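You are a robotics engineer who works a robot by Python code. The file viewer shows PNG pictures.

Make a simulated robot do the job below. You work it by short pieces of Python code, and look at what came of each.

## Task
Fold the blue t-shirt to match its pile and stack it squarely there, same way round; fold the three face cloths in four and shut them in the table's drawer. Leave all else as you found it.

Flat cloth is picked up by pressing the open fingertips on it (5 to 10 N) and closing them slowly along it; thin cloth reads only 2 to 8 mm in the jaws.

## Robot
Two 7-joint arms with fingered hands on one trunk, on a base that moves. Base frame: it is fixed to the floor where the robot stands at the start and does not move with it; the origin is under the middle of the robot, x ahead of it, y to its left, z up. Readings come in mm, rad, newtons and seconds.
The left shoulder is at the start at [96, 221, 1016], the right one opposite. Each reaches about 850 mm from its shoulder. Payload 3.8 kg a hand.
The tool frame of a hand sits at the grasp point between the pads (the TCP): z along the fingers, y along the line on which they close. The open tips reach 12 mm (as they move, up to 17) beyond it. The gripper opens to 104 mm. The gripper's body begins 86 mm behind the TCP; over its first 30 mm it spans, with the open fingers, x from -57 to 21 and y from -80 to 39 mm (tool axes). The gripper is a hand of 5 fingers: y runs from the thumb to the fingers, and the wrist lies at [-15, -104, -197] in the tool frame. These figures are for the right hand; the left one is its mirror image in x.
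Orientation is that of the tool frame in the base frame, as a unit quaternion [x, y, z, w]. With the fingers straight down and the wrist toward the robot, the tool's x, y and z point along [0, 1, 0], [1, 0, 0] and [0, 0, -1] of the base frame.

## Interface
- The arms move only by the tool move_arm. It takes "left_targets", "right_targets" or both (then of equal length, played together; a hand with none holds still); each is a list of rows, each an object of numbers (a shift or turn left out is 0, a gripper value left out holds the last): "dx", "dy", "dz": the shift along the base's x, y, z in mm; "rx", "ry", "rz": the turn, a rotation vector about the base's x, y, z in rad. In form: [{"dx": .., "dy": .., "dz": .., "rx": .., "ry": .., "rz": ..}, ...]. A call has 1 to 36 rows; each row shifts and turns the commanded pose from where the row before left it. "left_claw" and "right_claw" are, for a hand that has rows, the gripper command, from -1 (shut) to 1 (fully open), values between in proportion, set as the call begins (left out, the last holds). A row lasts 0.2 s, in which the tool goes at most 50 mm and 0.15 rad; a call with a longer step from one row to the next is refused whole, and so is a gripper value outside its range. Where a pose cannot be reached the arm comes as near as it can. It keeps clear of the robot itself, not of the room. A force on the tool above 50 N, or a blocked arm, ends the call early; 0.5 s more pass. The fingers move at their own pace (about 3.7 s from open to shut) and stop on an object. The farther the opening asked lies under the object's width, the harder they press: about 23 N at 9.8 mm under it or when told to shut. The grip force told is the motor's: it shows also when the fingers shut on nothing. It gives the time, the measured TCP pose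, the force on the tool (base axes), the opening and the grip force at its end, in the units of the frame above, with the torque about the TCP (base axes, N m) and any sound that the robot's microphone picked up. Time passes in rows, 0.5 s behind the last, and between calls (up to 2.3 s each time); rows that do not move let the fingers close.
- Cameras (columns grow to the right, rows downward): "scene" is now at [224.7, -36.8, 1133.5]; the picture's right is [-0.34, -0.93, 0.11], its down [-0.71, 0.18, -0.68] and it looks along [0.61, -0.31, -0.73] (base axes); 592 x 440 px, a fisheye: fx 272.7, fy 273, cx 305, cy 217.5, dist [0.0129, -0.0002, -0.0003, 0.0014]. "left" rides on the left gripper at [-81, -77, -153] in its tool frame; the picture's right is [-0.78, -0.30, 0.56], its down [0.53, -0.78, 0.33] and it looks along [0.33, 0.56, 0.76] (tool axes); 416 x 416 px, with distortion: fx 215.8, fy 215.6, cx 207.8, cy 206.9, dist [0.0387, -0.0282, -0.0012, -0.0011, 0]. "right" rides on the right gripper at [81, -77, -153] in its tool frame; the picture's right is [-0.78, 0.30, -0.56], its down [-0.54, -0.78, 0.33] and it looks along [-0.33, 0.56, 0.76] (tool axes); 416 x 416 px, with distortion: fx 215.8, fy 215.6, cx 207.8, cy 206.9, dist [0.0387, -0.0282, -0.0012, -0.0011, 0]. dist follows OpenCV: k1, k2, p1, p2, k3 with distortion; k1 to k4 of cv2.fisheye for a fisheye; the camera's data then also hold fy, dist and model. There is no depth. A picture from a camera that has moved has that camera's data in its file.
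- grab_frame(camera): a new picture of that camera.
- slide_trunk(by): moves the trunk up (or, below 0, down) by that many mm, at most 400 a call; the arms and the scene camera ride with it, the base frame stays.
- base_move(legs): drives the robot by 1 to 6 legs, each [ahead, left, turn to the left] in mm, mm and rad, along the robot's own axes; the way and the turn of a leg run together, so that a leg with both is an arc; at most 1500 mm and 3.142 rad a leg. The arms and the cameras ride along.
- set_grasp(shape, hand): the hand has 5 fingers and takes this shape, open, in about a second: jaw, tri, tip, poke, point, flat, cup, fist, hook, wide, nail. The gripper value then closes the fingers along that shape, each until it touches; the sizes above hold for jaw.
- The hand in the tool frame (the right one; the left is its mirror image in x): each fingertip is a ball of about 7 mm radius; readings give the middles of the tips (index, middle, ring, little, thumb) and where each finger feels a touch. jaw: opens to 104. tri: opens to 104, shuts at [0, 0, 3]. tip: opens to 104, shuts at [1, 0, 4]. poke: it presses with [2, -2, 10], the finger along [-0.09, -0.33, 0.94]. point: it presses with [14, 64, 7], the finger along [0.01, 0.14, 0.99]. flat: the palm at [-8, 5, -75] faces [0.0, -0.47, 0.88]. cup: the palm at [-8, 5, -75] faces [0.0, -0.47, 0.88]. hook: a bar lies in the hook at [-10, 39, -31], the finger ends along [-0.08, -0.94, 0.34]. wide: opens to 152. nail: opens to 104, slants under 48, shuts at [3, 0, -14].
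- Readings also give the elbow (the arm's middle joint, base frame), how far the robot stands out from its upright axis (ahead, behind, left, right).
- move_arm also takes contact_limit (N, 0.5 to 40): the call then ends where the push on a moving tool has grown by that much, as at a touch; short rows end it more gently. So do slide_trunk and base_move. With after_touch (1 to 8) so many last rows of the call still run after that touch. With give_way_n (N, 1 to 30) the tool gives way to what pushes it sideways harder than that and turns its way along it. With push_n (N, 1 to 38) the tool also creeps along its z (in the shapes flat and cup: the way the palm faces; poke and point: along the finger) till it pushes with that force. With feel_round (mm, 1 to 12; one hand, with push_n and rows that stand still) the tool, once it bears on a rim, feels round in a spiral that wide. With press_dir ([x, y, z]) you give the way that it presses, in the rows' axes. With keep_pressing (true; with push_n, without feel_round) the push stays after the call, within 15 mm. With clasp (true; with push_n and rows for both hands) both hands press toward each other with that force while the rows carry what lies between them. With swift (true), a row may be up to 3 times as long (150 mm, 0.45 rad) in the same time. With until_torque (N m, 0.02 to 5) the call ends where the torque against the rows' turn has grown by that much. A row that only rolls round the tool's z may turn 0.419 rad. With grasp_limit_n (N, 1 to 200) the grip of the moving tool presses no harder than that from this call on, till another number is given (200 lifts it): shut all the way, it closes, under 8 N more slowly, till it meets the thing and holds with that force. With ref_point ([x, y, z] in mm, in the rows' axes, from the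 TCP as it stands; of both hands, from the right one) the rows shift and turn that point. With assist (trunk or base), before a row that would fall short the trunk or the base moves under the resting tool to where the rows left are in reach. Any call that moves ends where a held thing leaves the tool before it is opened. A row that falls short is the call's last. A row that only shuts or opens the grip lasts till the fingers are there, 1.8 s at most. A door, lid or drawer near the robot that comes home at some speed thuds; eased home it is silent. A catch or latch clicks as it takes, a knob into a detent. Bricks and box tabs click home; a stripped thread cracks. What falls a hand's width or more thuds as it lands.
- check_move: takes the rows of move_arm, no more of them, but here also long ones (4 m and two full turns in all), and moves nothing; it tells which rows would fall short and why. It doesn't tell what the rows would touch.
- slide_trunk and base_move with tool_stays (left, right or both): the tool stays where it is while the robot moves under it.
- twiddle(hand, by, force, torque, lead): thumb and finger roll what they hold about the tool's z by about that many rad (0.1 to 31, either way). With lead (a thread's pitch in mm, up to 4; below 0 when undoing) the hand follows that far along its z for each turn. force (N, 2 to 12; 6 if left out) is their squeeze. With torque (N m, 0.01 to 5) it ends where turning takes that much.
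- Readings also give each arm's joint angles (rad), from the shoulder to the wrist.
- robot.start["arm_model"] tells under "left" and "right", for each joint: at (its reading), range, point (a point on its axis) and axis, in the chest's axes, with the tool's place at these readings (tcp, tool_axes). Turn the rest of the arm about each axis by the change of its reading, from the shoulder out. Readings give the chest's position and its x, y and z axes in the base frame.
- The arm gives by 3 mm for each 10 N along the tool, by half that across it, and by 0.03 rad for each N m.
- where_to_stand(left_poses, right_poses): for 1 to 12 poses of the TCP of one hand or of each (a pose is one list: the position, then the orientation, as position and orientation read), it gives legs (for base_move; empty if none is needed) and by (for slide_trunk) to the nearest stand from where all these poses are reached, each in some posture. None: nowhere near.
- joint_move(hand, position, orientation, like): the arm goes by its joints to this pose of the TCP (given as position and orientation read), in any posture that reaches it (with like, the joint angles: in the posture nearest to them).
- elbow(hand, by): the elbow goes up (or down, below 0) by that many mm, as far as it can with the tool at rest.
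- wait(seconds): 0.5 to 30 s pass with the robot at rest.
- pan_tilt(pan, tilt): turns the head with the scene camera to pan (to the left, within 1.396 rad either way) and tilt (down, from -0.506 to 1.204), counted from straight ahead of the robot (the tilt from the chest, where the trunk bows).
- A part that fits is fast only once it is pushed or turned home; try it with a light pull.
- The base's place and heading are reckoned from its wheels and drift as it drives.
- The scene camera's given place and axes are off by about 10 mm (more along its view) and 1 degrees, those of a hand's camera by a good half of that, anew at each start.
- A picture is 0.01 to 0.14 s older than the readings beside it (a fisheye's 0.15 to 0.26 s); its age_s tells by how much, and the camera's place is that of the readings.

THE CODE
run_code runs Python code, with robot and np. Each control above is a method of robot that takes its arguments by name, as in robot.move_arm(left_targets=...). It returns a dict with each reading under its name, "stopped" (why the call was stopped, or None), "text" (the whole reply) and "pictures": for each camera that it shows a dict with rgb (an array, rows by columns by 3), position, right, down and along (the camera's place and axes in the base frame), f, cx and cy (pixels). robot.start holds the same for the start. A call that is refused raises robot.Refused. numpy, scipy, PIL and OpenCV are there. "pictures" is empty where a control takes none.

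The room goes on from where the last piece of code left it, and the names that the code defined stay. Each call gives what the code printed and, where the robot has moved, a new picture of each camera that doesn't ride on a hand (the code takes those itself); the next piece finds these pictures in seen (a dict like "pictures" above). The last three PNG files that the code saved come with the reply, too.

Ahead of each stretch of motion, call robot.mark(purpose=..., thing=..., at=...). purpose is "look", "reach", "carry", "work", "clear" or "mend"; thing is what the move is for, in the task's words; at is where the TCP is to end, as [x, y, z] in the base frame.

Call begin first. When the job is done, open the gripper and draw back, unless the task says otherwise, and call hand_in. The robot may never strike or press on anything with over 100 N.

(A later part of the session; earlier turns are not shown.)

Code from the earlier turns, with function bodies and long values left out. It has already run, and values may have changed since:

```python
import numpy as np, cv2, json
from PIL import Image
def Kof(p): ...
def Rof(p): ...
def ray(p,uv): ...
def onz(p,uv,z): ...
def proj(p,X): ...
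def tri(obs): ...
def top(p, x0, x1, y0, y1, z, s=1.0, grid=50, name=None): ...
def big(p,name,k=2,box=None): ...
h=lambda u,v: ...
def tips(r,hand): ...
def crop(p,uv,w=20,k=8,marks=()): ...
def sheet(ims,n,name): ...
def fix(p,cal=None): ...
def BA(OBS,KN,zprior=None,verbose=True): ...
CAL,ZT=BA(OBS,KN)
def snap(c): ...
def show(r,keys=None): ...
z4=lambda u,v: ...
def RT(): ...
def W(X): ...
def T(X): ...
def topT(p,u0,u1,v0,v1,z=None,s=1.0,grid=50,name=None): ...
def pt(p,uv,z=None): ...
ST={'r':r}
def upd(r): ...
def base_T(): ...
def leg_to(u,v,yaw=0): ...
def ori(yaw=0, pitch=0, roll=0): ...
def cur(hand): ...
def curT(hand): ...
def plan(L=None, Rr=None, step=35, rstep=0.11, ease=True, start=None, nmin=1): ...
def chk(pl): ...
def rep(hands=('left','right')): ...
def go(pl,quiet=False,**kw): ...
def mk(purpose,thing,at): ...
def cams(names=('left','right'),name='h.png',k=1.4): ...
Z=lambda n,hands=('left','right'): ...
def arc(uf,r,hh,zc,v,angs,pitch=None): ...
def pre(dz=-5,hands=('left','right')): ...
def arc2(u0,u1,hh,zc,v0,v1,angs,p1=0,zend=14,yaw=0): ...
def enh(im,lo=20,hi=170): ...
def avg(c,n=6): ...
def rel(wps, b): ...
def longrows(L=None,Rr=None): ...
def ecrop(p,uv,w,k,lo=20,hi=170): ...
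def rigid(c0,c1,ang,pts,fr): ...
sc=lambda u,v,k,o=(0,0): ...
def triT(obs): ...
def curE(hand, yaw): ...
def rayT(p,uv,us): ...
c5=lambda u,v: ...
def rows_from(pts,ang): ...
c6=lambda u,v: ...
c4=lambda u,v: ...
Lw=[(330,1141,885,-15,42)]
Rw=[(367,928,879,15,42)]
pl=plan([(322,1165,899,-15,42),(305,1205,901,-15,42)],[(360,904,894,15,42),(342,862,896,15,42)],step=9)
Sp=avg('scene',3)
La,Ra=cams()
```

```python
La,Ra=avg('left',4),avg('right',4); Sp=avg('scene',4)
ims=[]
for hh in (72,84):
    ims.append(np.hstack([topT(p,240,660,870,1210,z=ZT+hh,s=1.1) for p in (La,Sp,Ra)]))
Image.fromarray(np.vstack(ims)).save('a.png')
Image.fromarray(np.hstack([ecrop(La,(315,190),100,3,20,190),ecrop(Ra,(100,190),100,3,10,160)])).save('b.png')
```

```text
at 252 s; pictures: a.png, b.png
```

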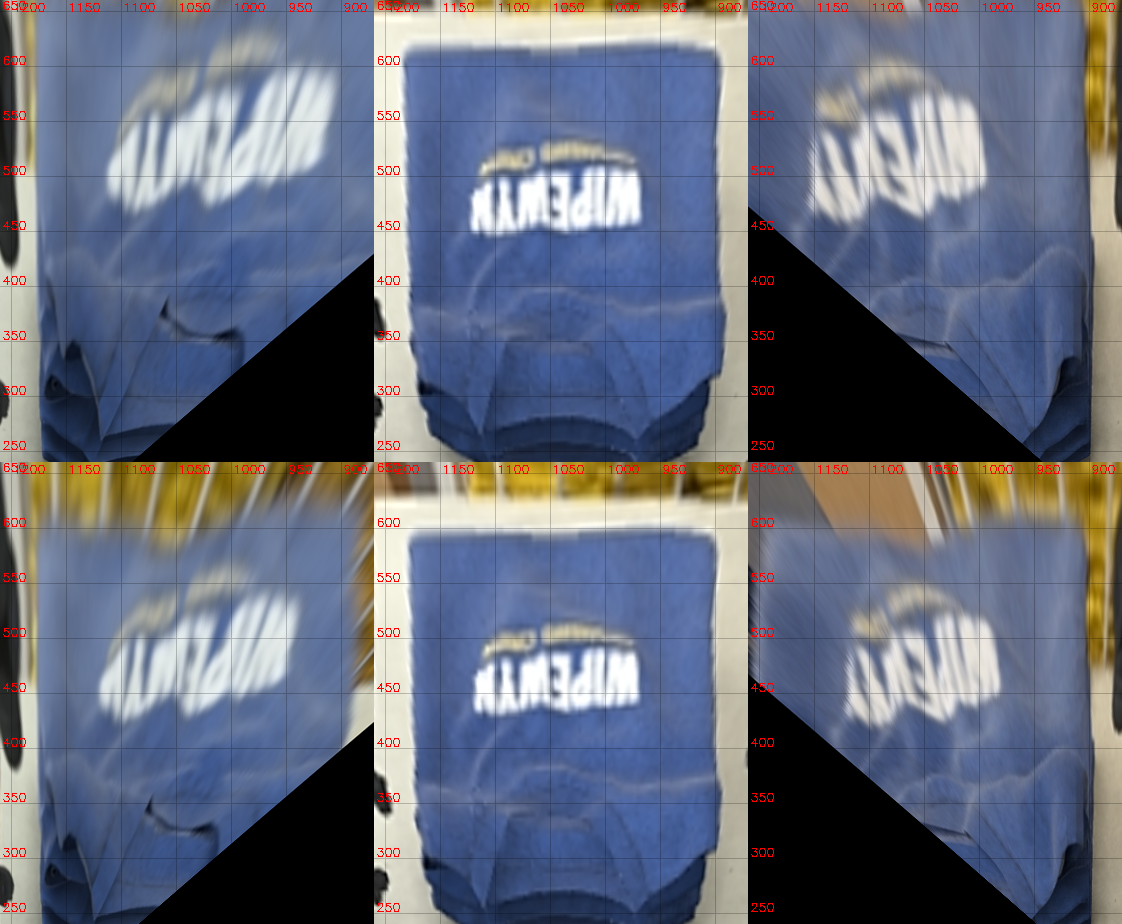

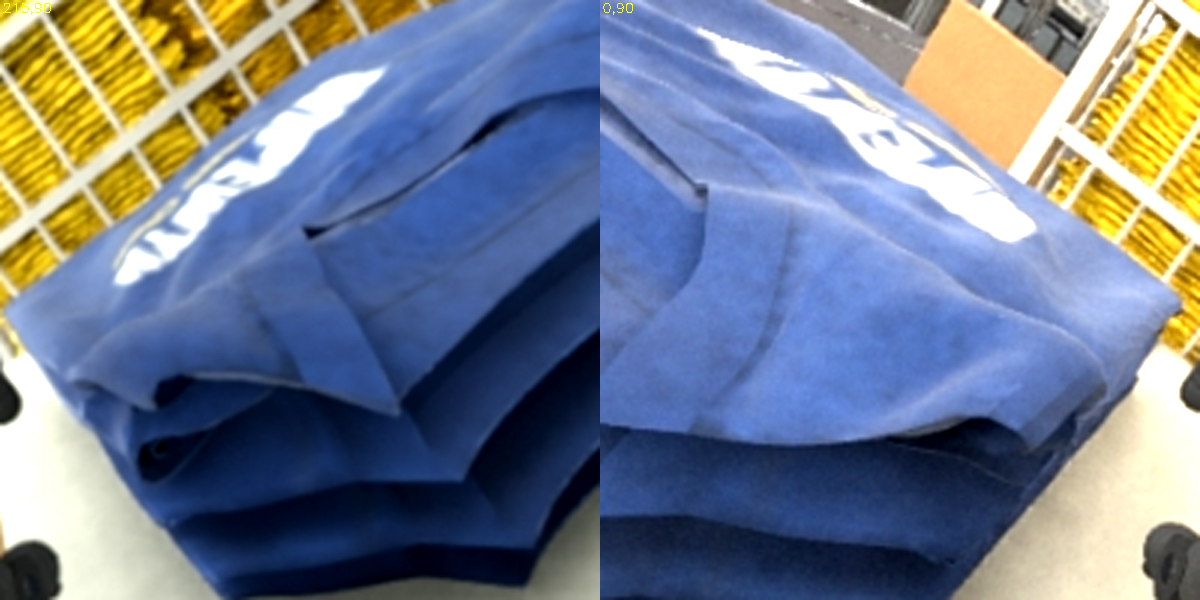

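```python
pl=plan([(265,1245,925,-15,28),(205,1290,940,-15,0)],[(290,820,922,15,28),(205,740,940,15,0)],step=32); chk(pl)
mk('clear','blue t-shirt',(205,1290,940))
go(pl,left_claw=0,right_claw=0)
Sshirt=avg('scene',3); big(Sshirt,'a.png',4,(190,110,430,320))
mk('reach','face cloths',(50,210,940))
r=upd(robot.base_move(legs=[leg_to(-400,-65,0)])); print(base_T())
r=upd(robot.pan_tilt(pan=0.0,tilt=0.78))
Sp=avg('scene',4); La,Ra=cams()
topT(Sp,-100,750,-620,350,s=1.15,name='b.png');
```

```text
every row is in reach
left [205.2, 1290.7, 939.7, -14.7, 0.3, -0.0] F [0.0, -0.2, -0.3] open 50.2 grip 0.0 elb [-147.0, 1458.0, 970.0] q [0.25, 0.85, 0.07, 2.26, 0.9, -1.52, 0.25]
right [204.6, 740.1, 939.7, 15.1, 0.2, -0.3] F [0.3, 0.2, -0.4] open 50.2 grip 0.0 elb [-151.0, 558.0, 989.0] q [0.24, 0.94, 0.05, 2.26, 0.94, -1.45, 0.29]
(np.float64(-394.8), np.float64(-28.3), np.float64(0.003))
at 262 s; pictures: scene, a.png, h.png, b.png
```

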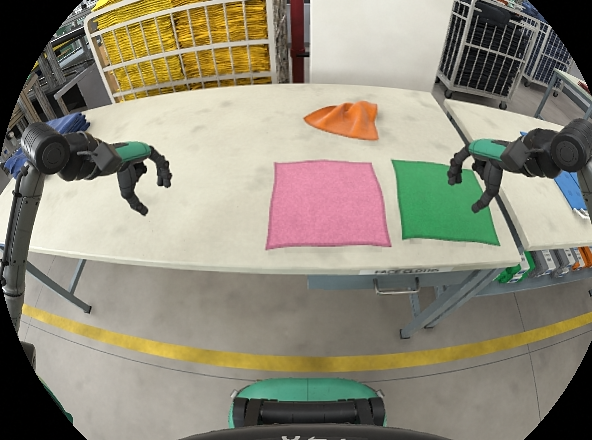

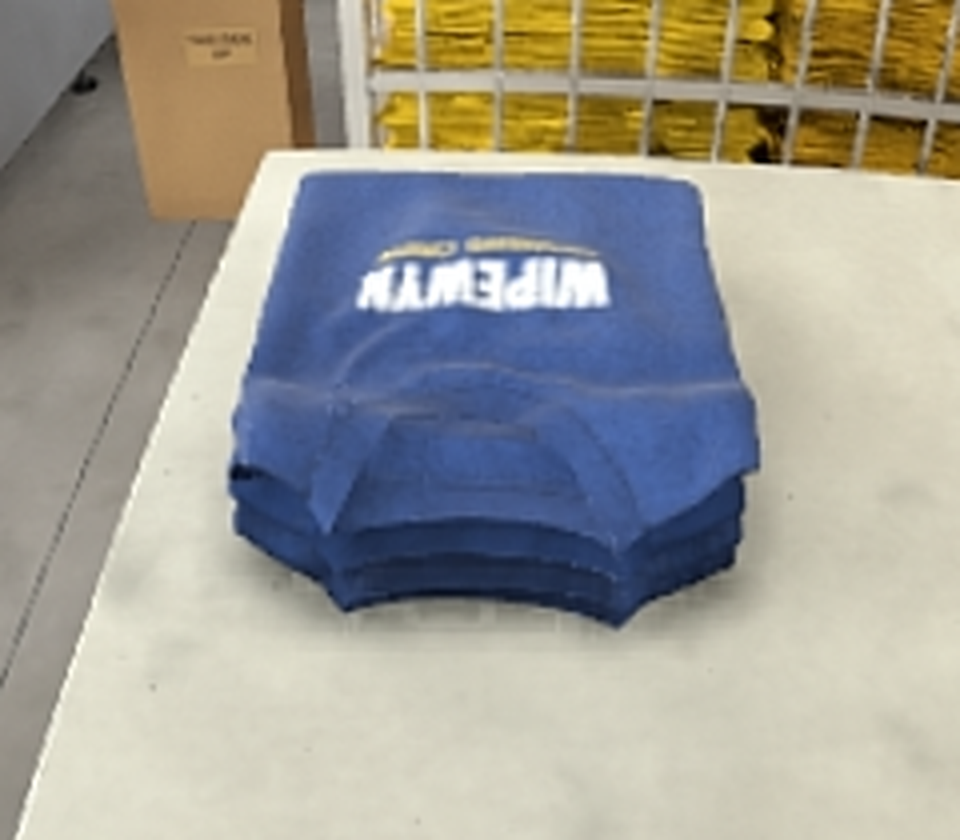

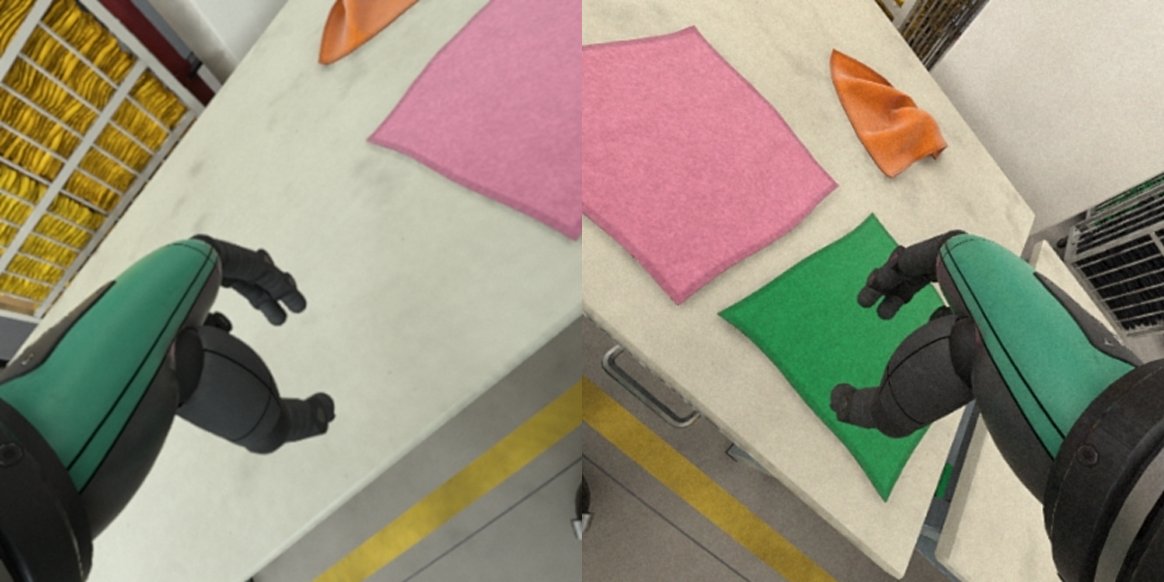

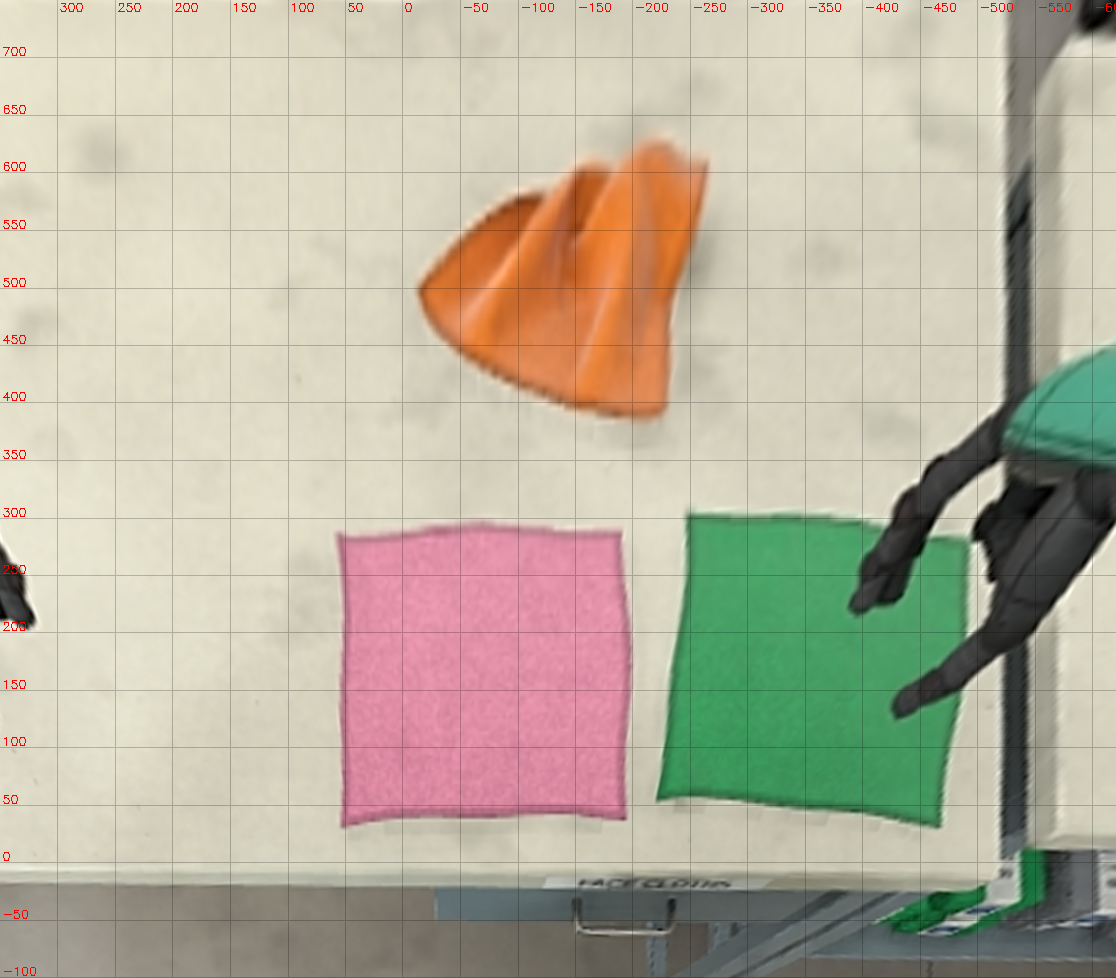

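```python
Sor1=Sp; Ror1=Ra
def tcp_from_thumb(th,yaw,half): return (th[0]+half*np.cos(np.radians(yaw)),th[1]+half*np.sin(np.radians(yaw)))
gl=tcp_from_thumb((39,34),-15,25); gr=tcp_from_thumb((44,-176),15,25)
pl=plan([(gl[0],90,900,-15,0.5),(*gl,842,-15,0.5)],[(gr[0],-205,897,15,0.5),(*gr,838,15,0.5)],step=34); chk(pl)
mk('reach','pink face cloth',(*gl,842))
go(pl,left_claw=-0.31,right_claw=-0.31)
La,Ra=cams()
def tipmarks(im,hand,u1,v1,s):
    for q in T(tips(ST['r'],hand))[[0,1,4]]: cv2.circle(im,(int((v1-q[1])*s),int((u1-q[0])*s)),int(7*s),(255,255,0),1)
    return im
def handtops(name='a.png',w=110,s=2.5,z=None,hands=('left','right'),ps=None):
    ims=[]
    for i,k in enumerate(hands):
        c=curT(k); p=ps[i] if ps else snap(k); u0,v0=int(c[0]),int(c[1])
        ims.append(tipmarks(topT(p,u0-w,u0+w,v0-w,v0+w,z=z,s=s,grid=20),k,u0+w,v0+w,s))
    Image.fromarray(np.hstack(ims)).save(name)
handtops()
```

```text
every row is in reach
left [62.4, 26.8, 842.2, -14.9, 0.6, 0.1] F [0.1, -0.3, -0.3] open 36.2 grip 0.2 elb [-230.0, 304.0, 913.0] q [0.5, 0.47, -0.7, 2.13, 0.27, -1.5, 0.6]
right [68.0, -169.8, 838.3, 15.1, 0.2, -0.1] F [0.5, 0.1, -0.3] open 36.6 grip 0.0 elb [-259.0, -424.0, 934.0] q [0.39, 0.68, -0.52, 2.18, 0.45, -1.39, 0.52]
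at 264 s; pictures: scene, h.png, a.png
```

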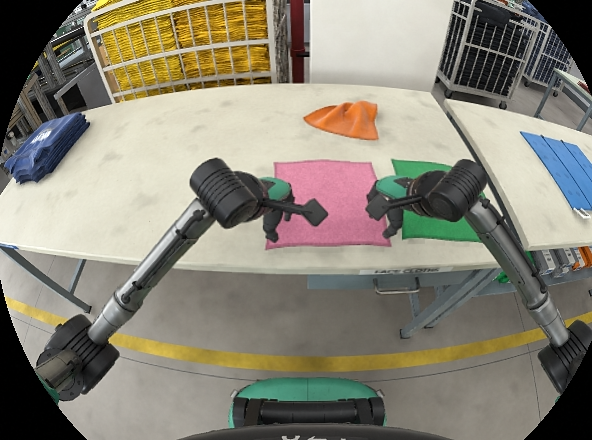

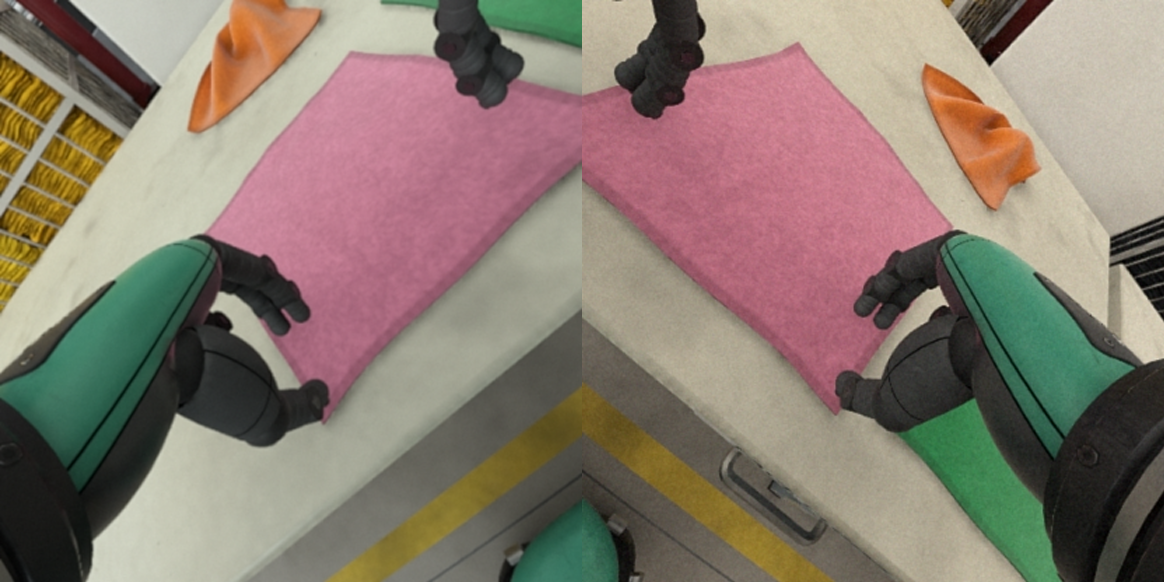

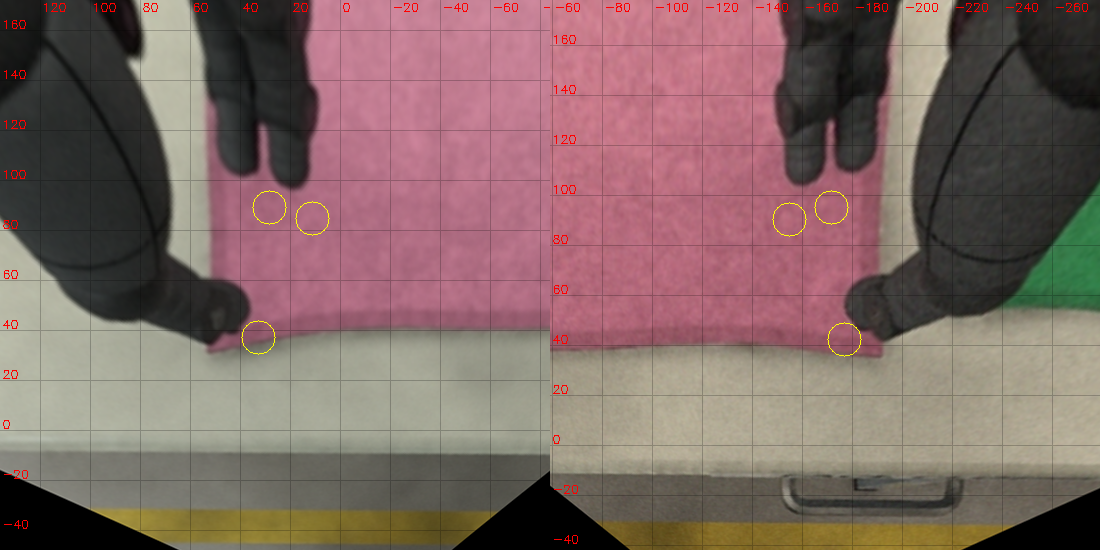

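```python
def pinch(L=None,Rr=None,thing='face cloth',N=7,nz=6):
    hands=[k for k,w in(('left',L),('right',Rr)) if w is not None]
    at=(L or Rr)[-1]
    mk('reach',thing,at)
    go(plan(L,Rr,step=18),quiet=True)
    go(Z(nz,hands),push_n=N)
    mk('work',thing,at)
    r=go(Z(2,hands),push_n=N,**{k+'_claw':-1 for k in hands})
    for k in hands:
        f=np.array(r[k+'_fingertips']); print(k,'gap',(f[:2,1]-f[4,1]).round(1),'x',f[[0,1,4],0])
pinch([(66,27,821,-15,0.5)],[(68,-170,816,15,0.5)],'pink face cloth')
La,Ra=cams(); Sp=avg('scene',2)
topT(Sp,-50,400,-300,150,s=1.8,name='b.png');
```

```text
left [66.3, 27.8, 815.8, -14.9, 0.7, -0.0] F [1.0, -0.0, 8.1] open 35.3 grip 0.0 elb [-238.0, 305.0, 909.0] q [0.47, 0.47, -0.72, 2.07, 0.24, -1.42, 0.6]
right [68.3, -169.8, 811.7, 14.9, 0.9, 0.2] F [-0.4, -0.5, 8.5] open 34.9 grip 0.0 elb [-271.0, -424.0, 930.0] q [0.34, 0.68, -0.53, 2.14, 0.41, -1.3, 0.52]
left [66.1, 26.9, 816.4, -14.9, 0.5, -0.2] F [0.5, -1.8, 6.9] open 0.0 grip 22.9 elb [-238.0, 305.0, 909.0] q [0.47, 0.47, -0.72, 2.08, 0.25, -1.42, 0.6]
right [67.7, -168.9, 812.3, 14.9, 1.1, 0.2] F [-0.6, 1.2, 7.2] open 0.0 grip 23.2 elb [-272.0, -424.0, 930.0] q [0.34, 0.68, -0.53, 2.14, 0.4, -1.29, 0.52]
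left gap [12.1 12.3] x [-9.8  7.1 -0.4]
right gap [10.6 14.1] x [11.3 -6.9  0.3]
at 269 s; pictures: scene, h.png, b.png
```

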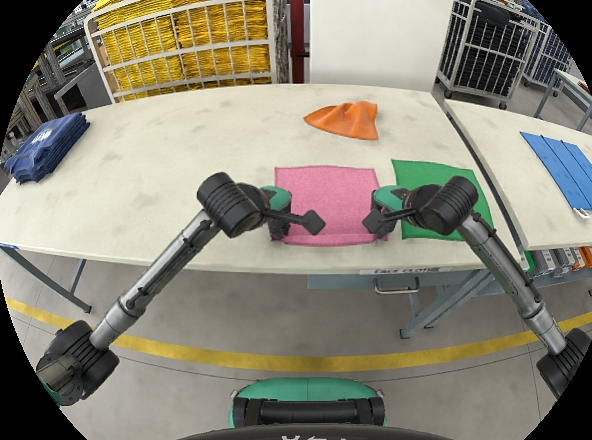

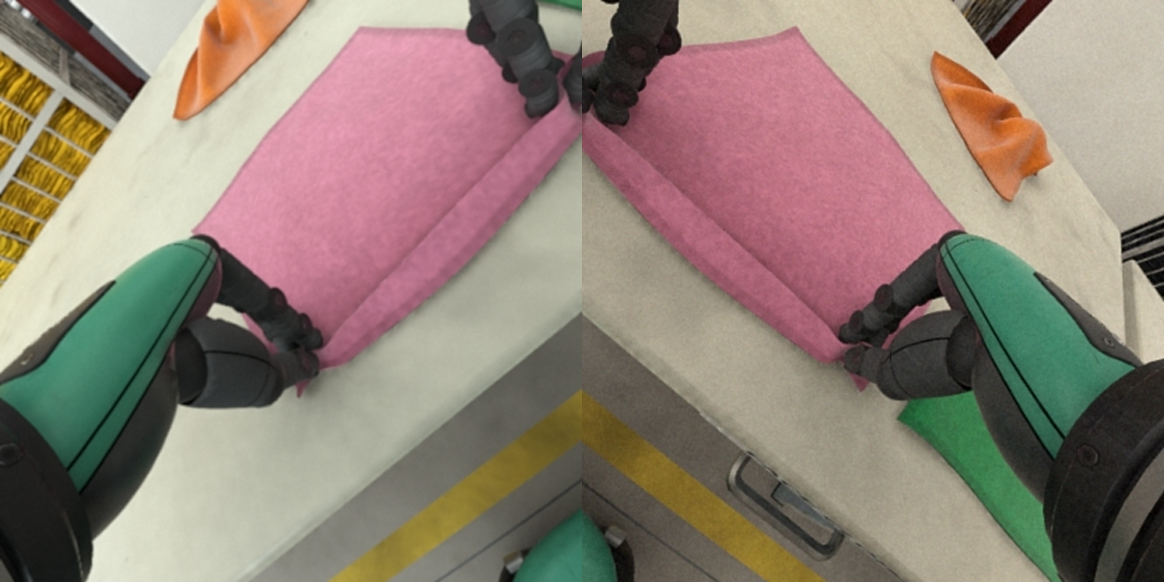

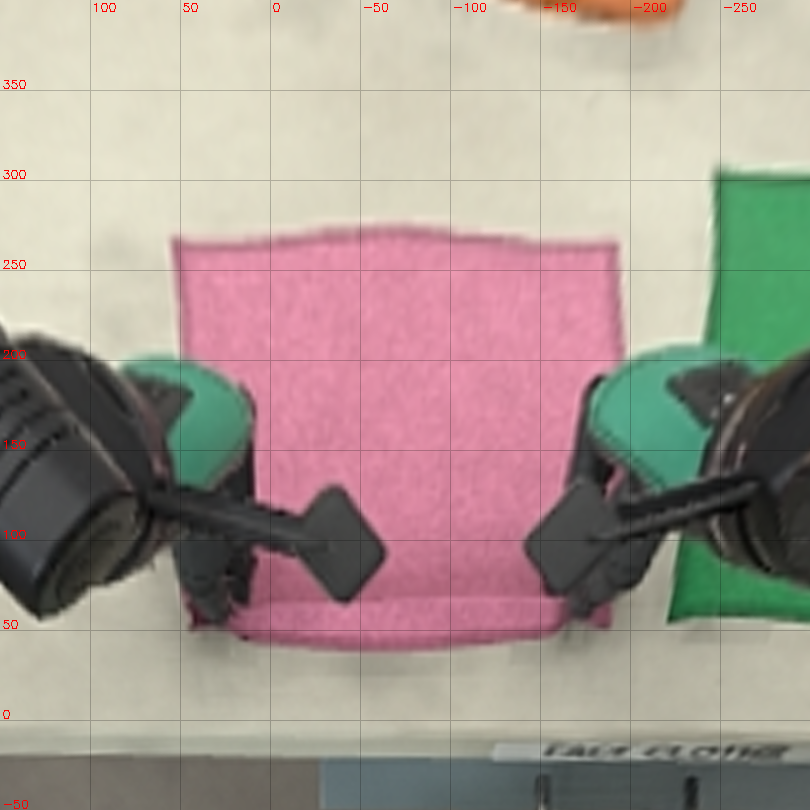

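```python
def foldpath(hand,end,hh,zend,p1,angs=(30,60,90,120,150,180)):
    c=curT(hand); out=[]
    for a in angs:
        f=(1-np.cos(np.radians(a)))/2
        out.append((c[0]+(end[0]-c[0])*f,c[1]+(end[1]-c[1])*f,c[2]+hh*np.sin(np.radians(a))+a/180*zend,c[3]+((end[2] if len(end)>2 else c[3])-c[3])*a/180,p1*a/180))
    return out
pl=plan(foldpath('left',(214,28),58,17,-12),foldpath('right',(212,-169),58,17,-12),step=18,start=pre()); chk(pl)
mk('work','pink face cloth',(214,28,833))
go(pl)
La,Ra=cams(); Sp=avg('scene',2)
handtops(ps=(La,Ra))
topT(Sp,-50,400,-300,150,s=1.8,name='b.png');
```

```text
every row is in reach
left [214.5, 27.6, 835.6, -15.3, -12.0, -0.1] F [0.0, -3.0, 0.0] open 0.0 grip 22.4 elb [-114.0, 230.0, 984.0] q [0.99, 0.2, -0.72, 1.27, 0.53, -1.44, 0.34]
right [212.2, -169.1, 831.3, 14.9, -12.4, -0.2] F [1.0, 2.7, -0.5] open 0.0 grip 22.5 elb [-131.0, -338.0, 975.0] q [0.91, 0.36, -0.62, 1.37, 0.58, -1.45, 0.24]
at 273 s; pictures: scene, h.png, a.png, b.png
```

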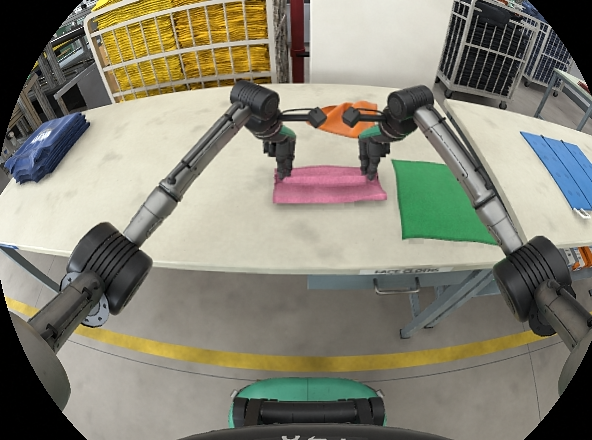

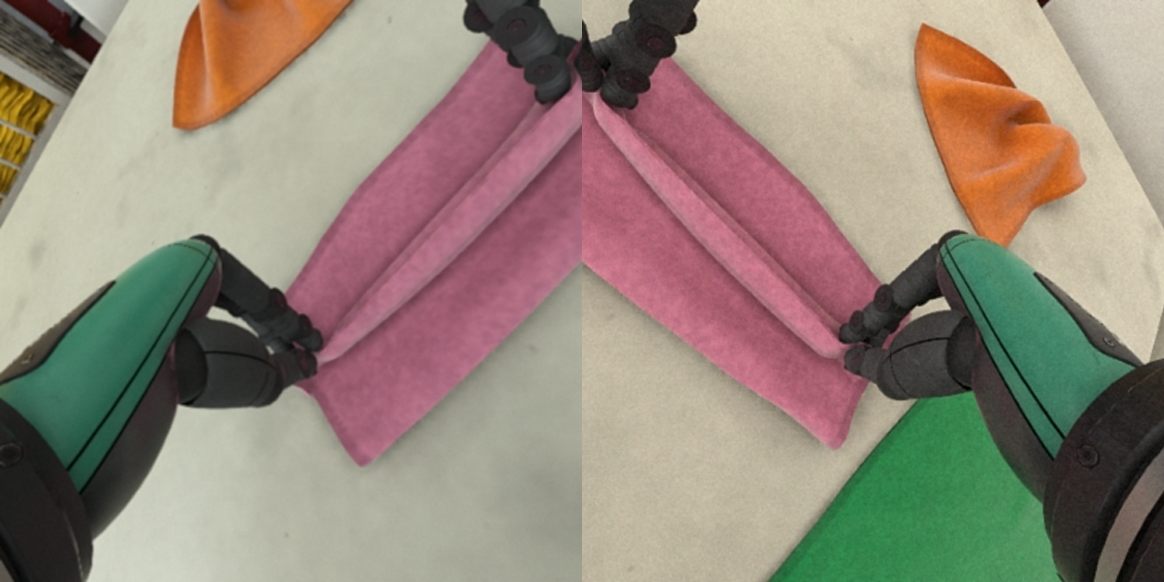

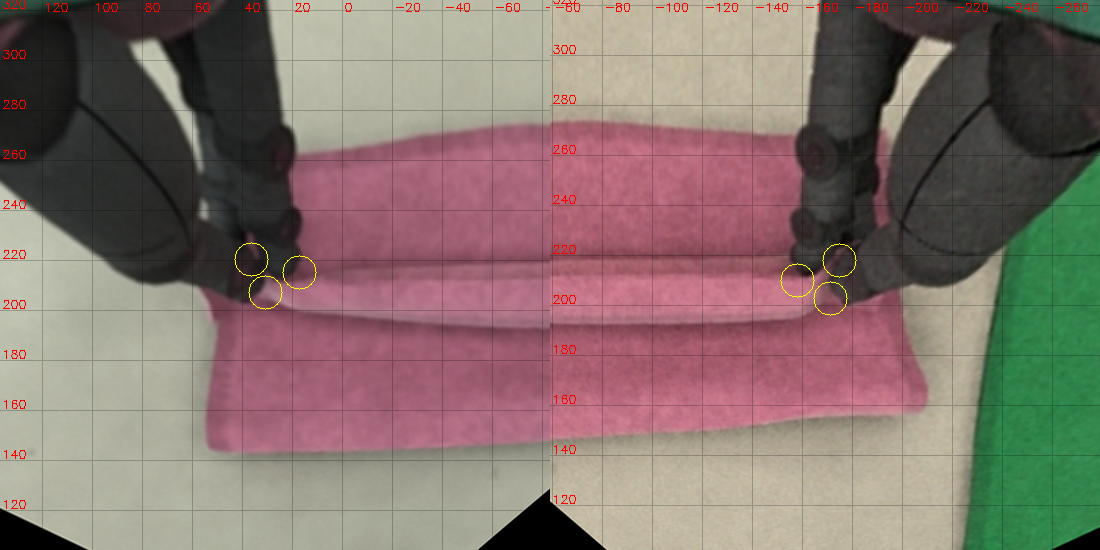

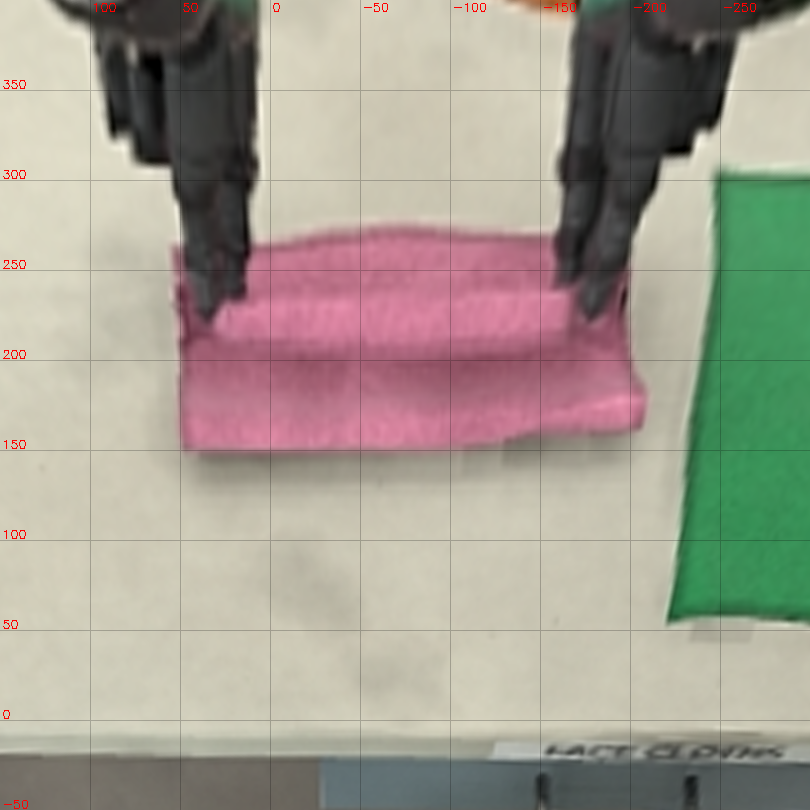

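```python
mk('clear','pink face cloth',(240,27,836))
pl=plan([(238,25,834,-15,-5)],[(236,-166,830,15,-5)],nmin=7,ease=False)
go(pl,left_claw=-0.2,right_claw=-0.2)
La,Ra=cams(); Sp=avg('scene',2)
handtops(ps=(La,Ra))
topT(Sp,-50,400,-300,150,s=1.8,name='b.png');
```

```text
left [238.3, 26.6, 832.7, -14.8, -5.0, 0.1] F [0.4, -0.0, -0.2] open 41.8 grip 0.0 elb [-118.0, 233.0, 979.0] q [0.97, 0.21, -0.72, 1.27, 0.47, -1.3, 0.35]
right [235.7, -166.7, 829.5, 15.1, -4.9, 0.2] F [0.5, 0.1, -0.7] open 41.8 grip 0.0 elb [-137.0, -340.0, 968.0] q [0.88, 0.36, -0.6, 1.37, 0.55, -1.3, 0.23]
at 275 s; pictures: scene, h.png, a.png, b.png
```

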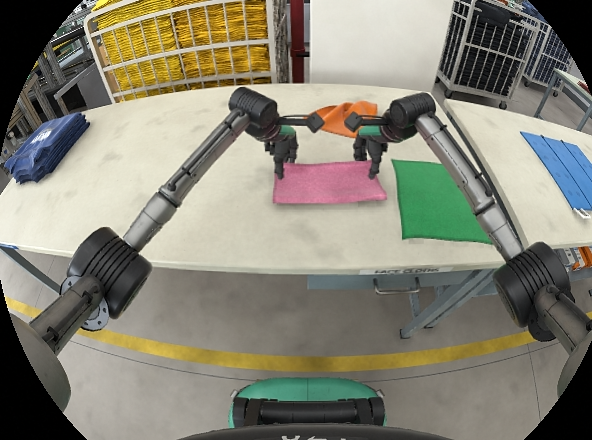

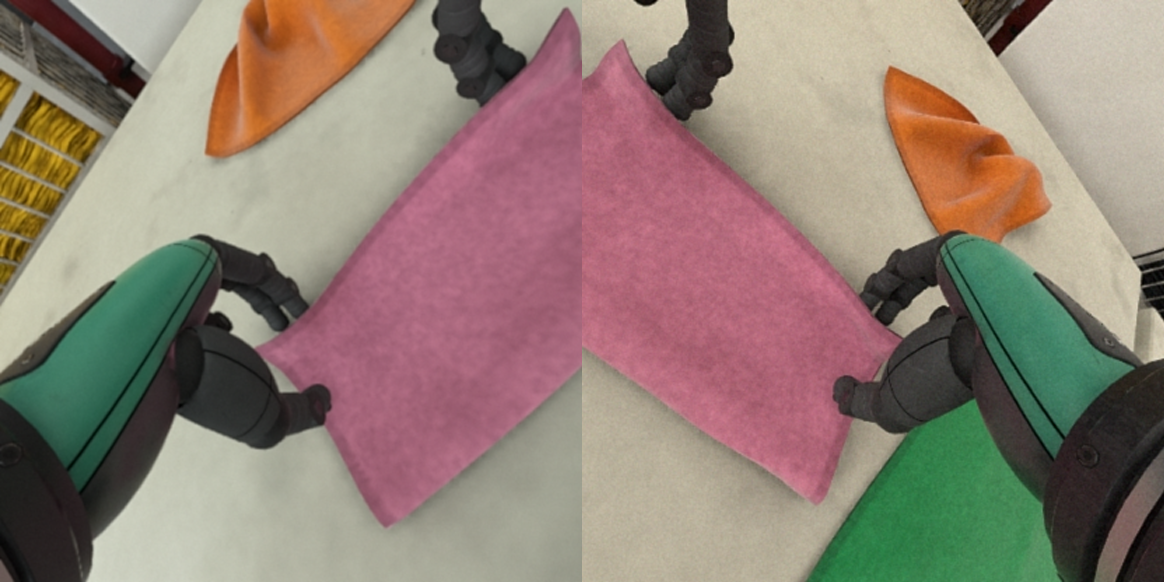

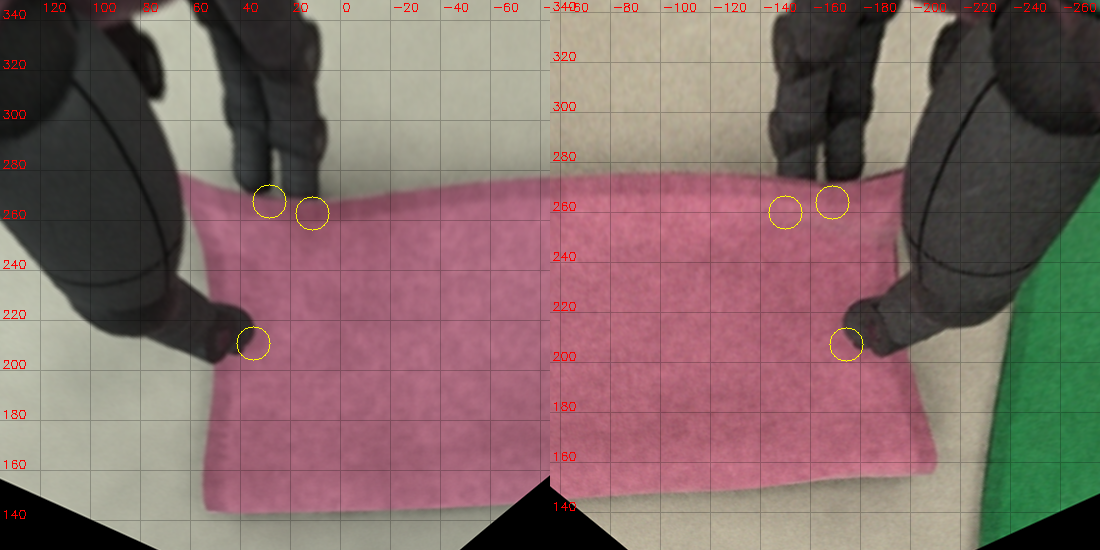

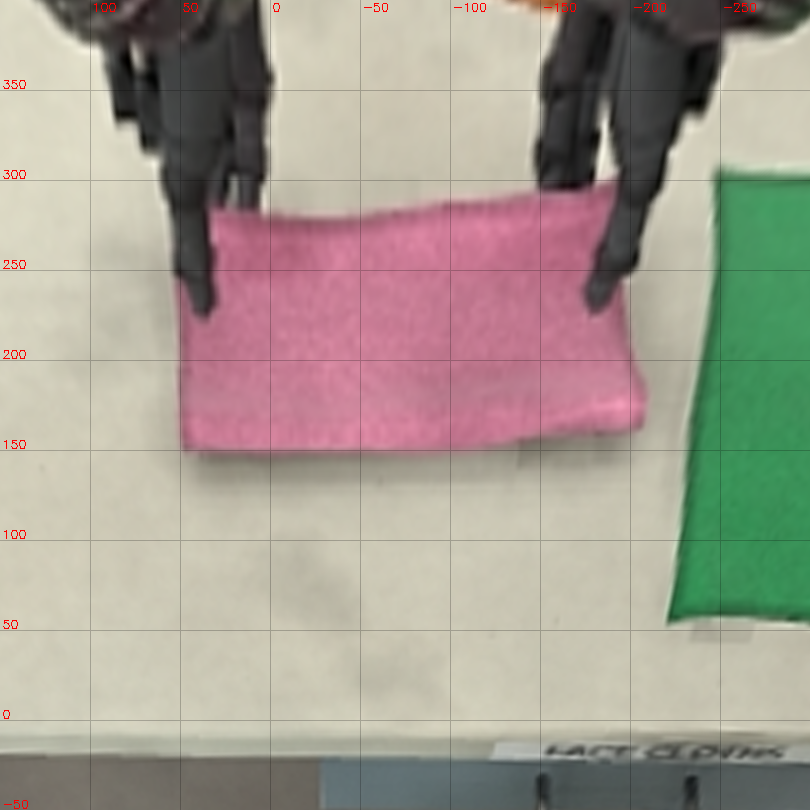

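```python
b5=(-350,-230,0)
Lw=[(256,24,838,-15,-3),(258,40,885,-25,0)]+rel([(208,30,900,-90,0.5)],b5)
Rw=[(254,-165,834,15,-3),(250,-175,882,15,0)]+rel([(70,-470,915,10,0.5)],b5)
pl=plan(Lw,Rw,step=34,rstep=.125); chk(pl)
mk('reach','pink face cloth',(208,30,900))
go(pl)
r=upd(robot.base_move(legs=[leg_to(-350,-236,0)])); print(base_T()); rep()
La,Ra=cams(); Sp=avg('scene',3); Sor2=Sp
topT(Sp,-50,680,-560,150,s=1.4,name='b.png');
topT(La,100,330,-230,100,z=ZT+6,s=3,grid=20,name='a.png');
```

```text
every row is in reach
left [162.8, 233.1, 900.3, -90.0, 0.5, 0.0] F [0.1, -0.3, -0.4] open 41.8 grip 0.1 elb [-143.0, 351.0, 1021.0] q [1.01, 0.62, -0.45, 1.18, 1.44, -1.74, -1.31]
right [26.0, -267.0, 915.1, 10.3, 0.6, -0.0] F [0.7, 0.0, -0.5] open 41.8 grip 0.0 elb [-316.0, -485.0, 979.0] q [0.13, 0.92, -0.02, 2.42, 0.76, -1.46, 0.5]
(np.float64(-351.6), np.float64(-230.5), np.float64(0.003))
left [207.3, 31.5, 900.0, -90.0, 0.5, 0.0] F [0.1, -0.2, -0.4] open 41.8 grip 0.1 elb [-98.0, 149.0, 1021.0] q [1.01, 0.62, -0.45, 1.18, 1.44, -1.74, -1.31]
right [70.6, -468.3, 915.1, 10.3, 0.5, -0.0] F [0.2, 0.2, -0.5] open 41.8 grip 0.1 elb [-270.0, -686.0, 979.0] q [0.13, 0.92, -0.02, 2.41, 0.76, -1.46, 0.5]
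at 280 s; pictures: scene, h.png, b.png, a.png
```

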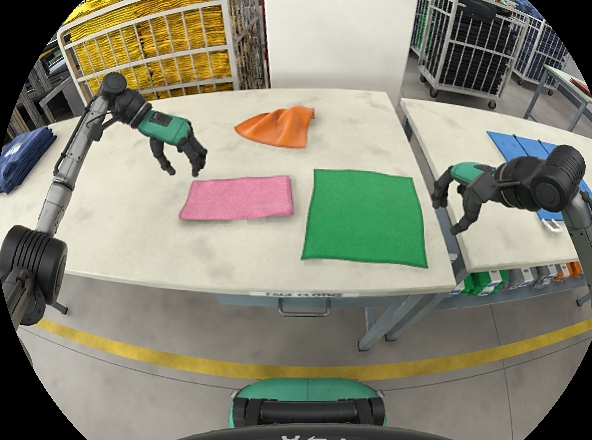

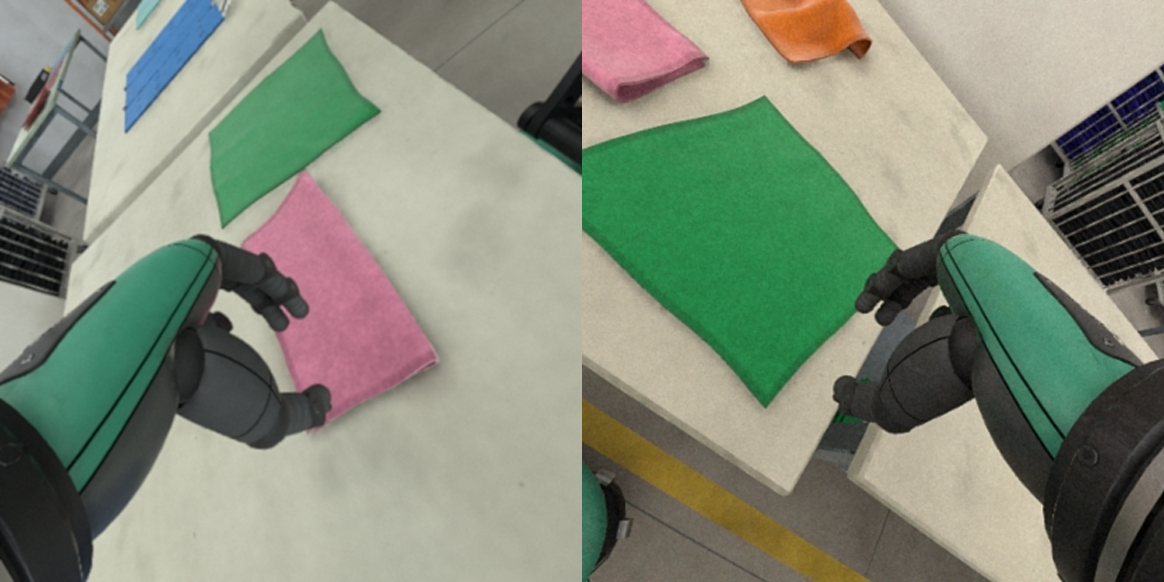

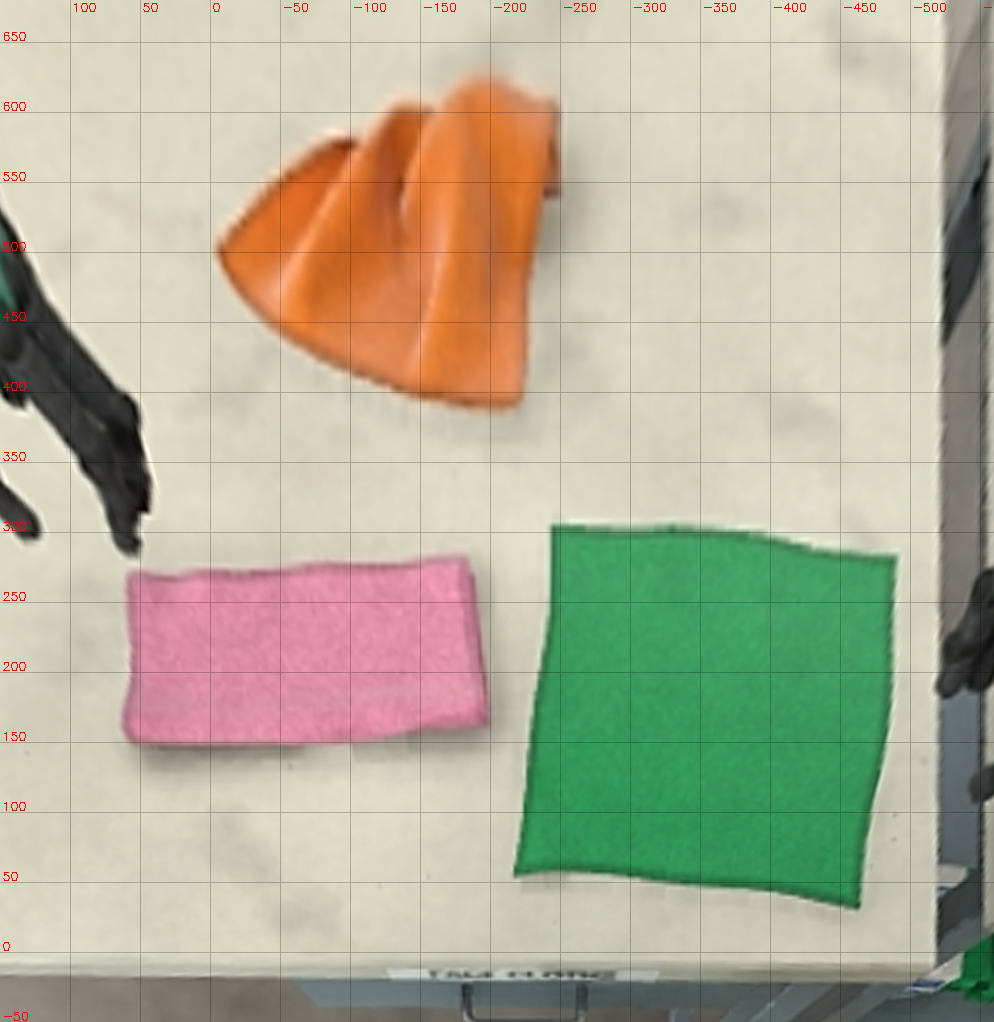

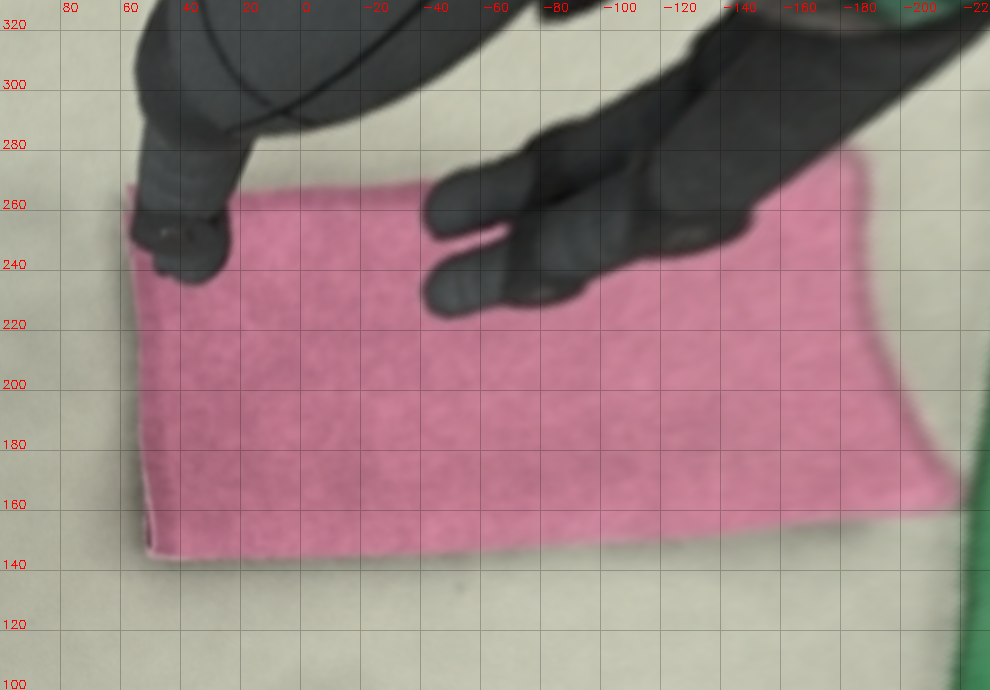

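```python
pinch([(209,21,850,-87,0.5),(209,19,826,-87,0.5)],None,'pink face cloth',nz=7)
La,Ra=cams(); Sp=avg('scene',2)
topT(Sp,50,400,-300,150,s=2,name='b.png');
```

```text
left [209.5, 18.3, 818.4, -87.0, 0.3, -0.1] F [-1.1, -0.1, 7.2] open 41.4 grip 0.1 elb [-108.0, 137.0, 994.0] q [0.9, 0.58, -0.47, 1.11, 1.38, -1.59, -1.37]
left [208.6, 18.2, 817.8, -87.0, 0.3, -0.1] F [-1.4, -0.1, 6.3] open 4.7 grip 23.2 elb [-109.0, 137.0, 993.0] q [0.9, 0.58, -0.47, 1.11, 1.38, -1.59, -1.37]
left gap [19.1 17.9] x [-2.  10.4  1.8]
at 286 s; pictures: scene, h.png, b.png
```

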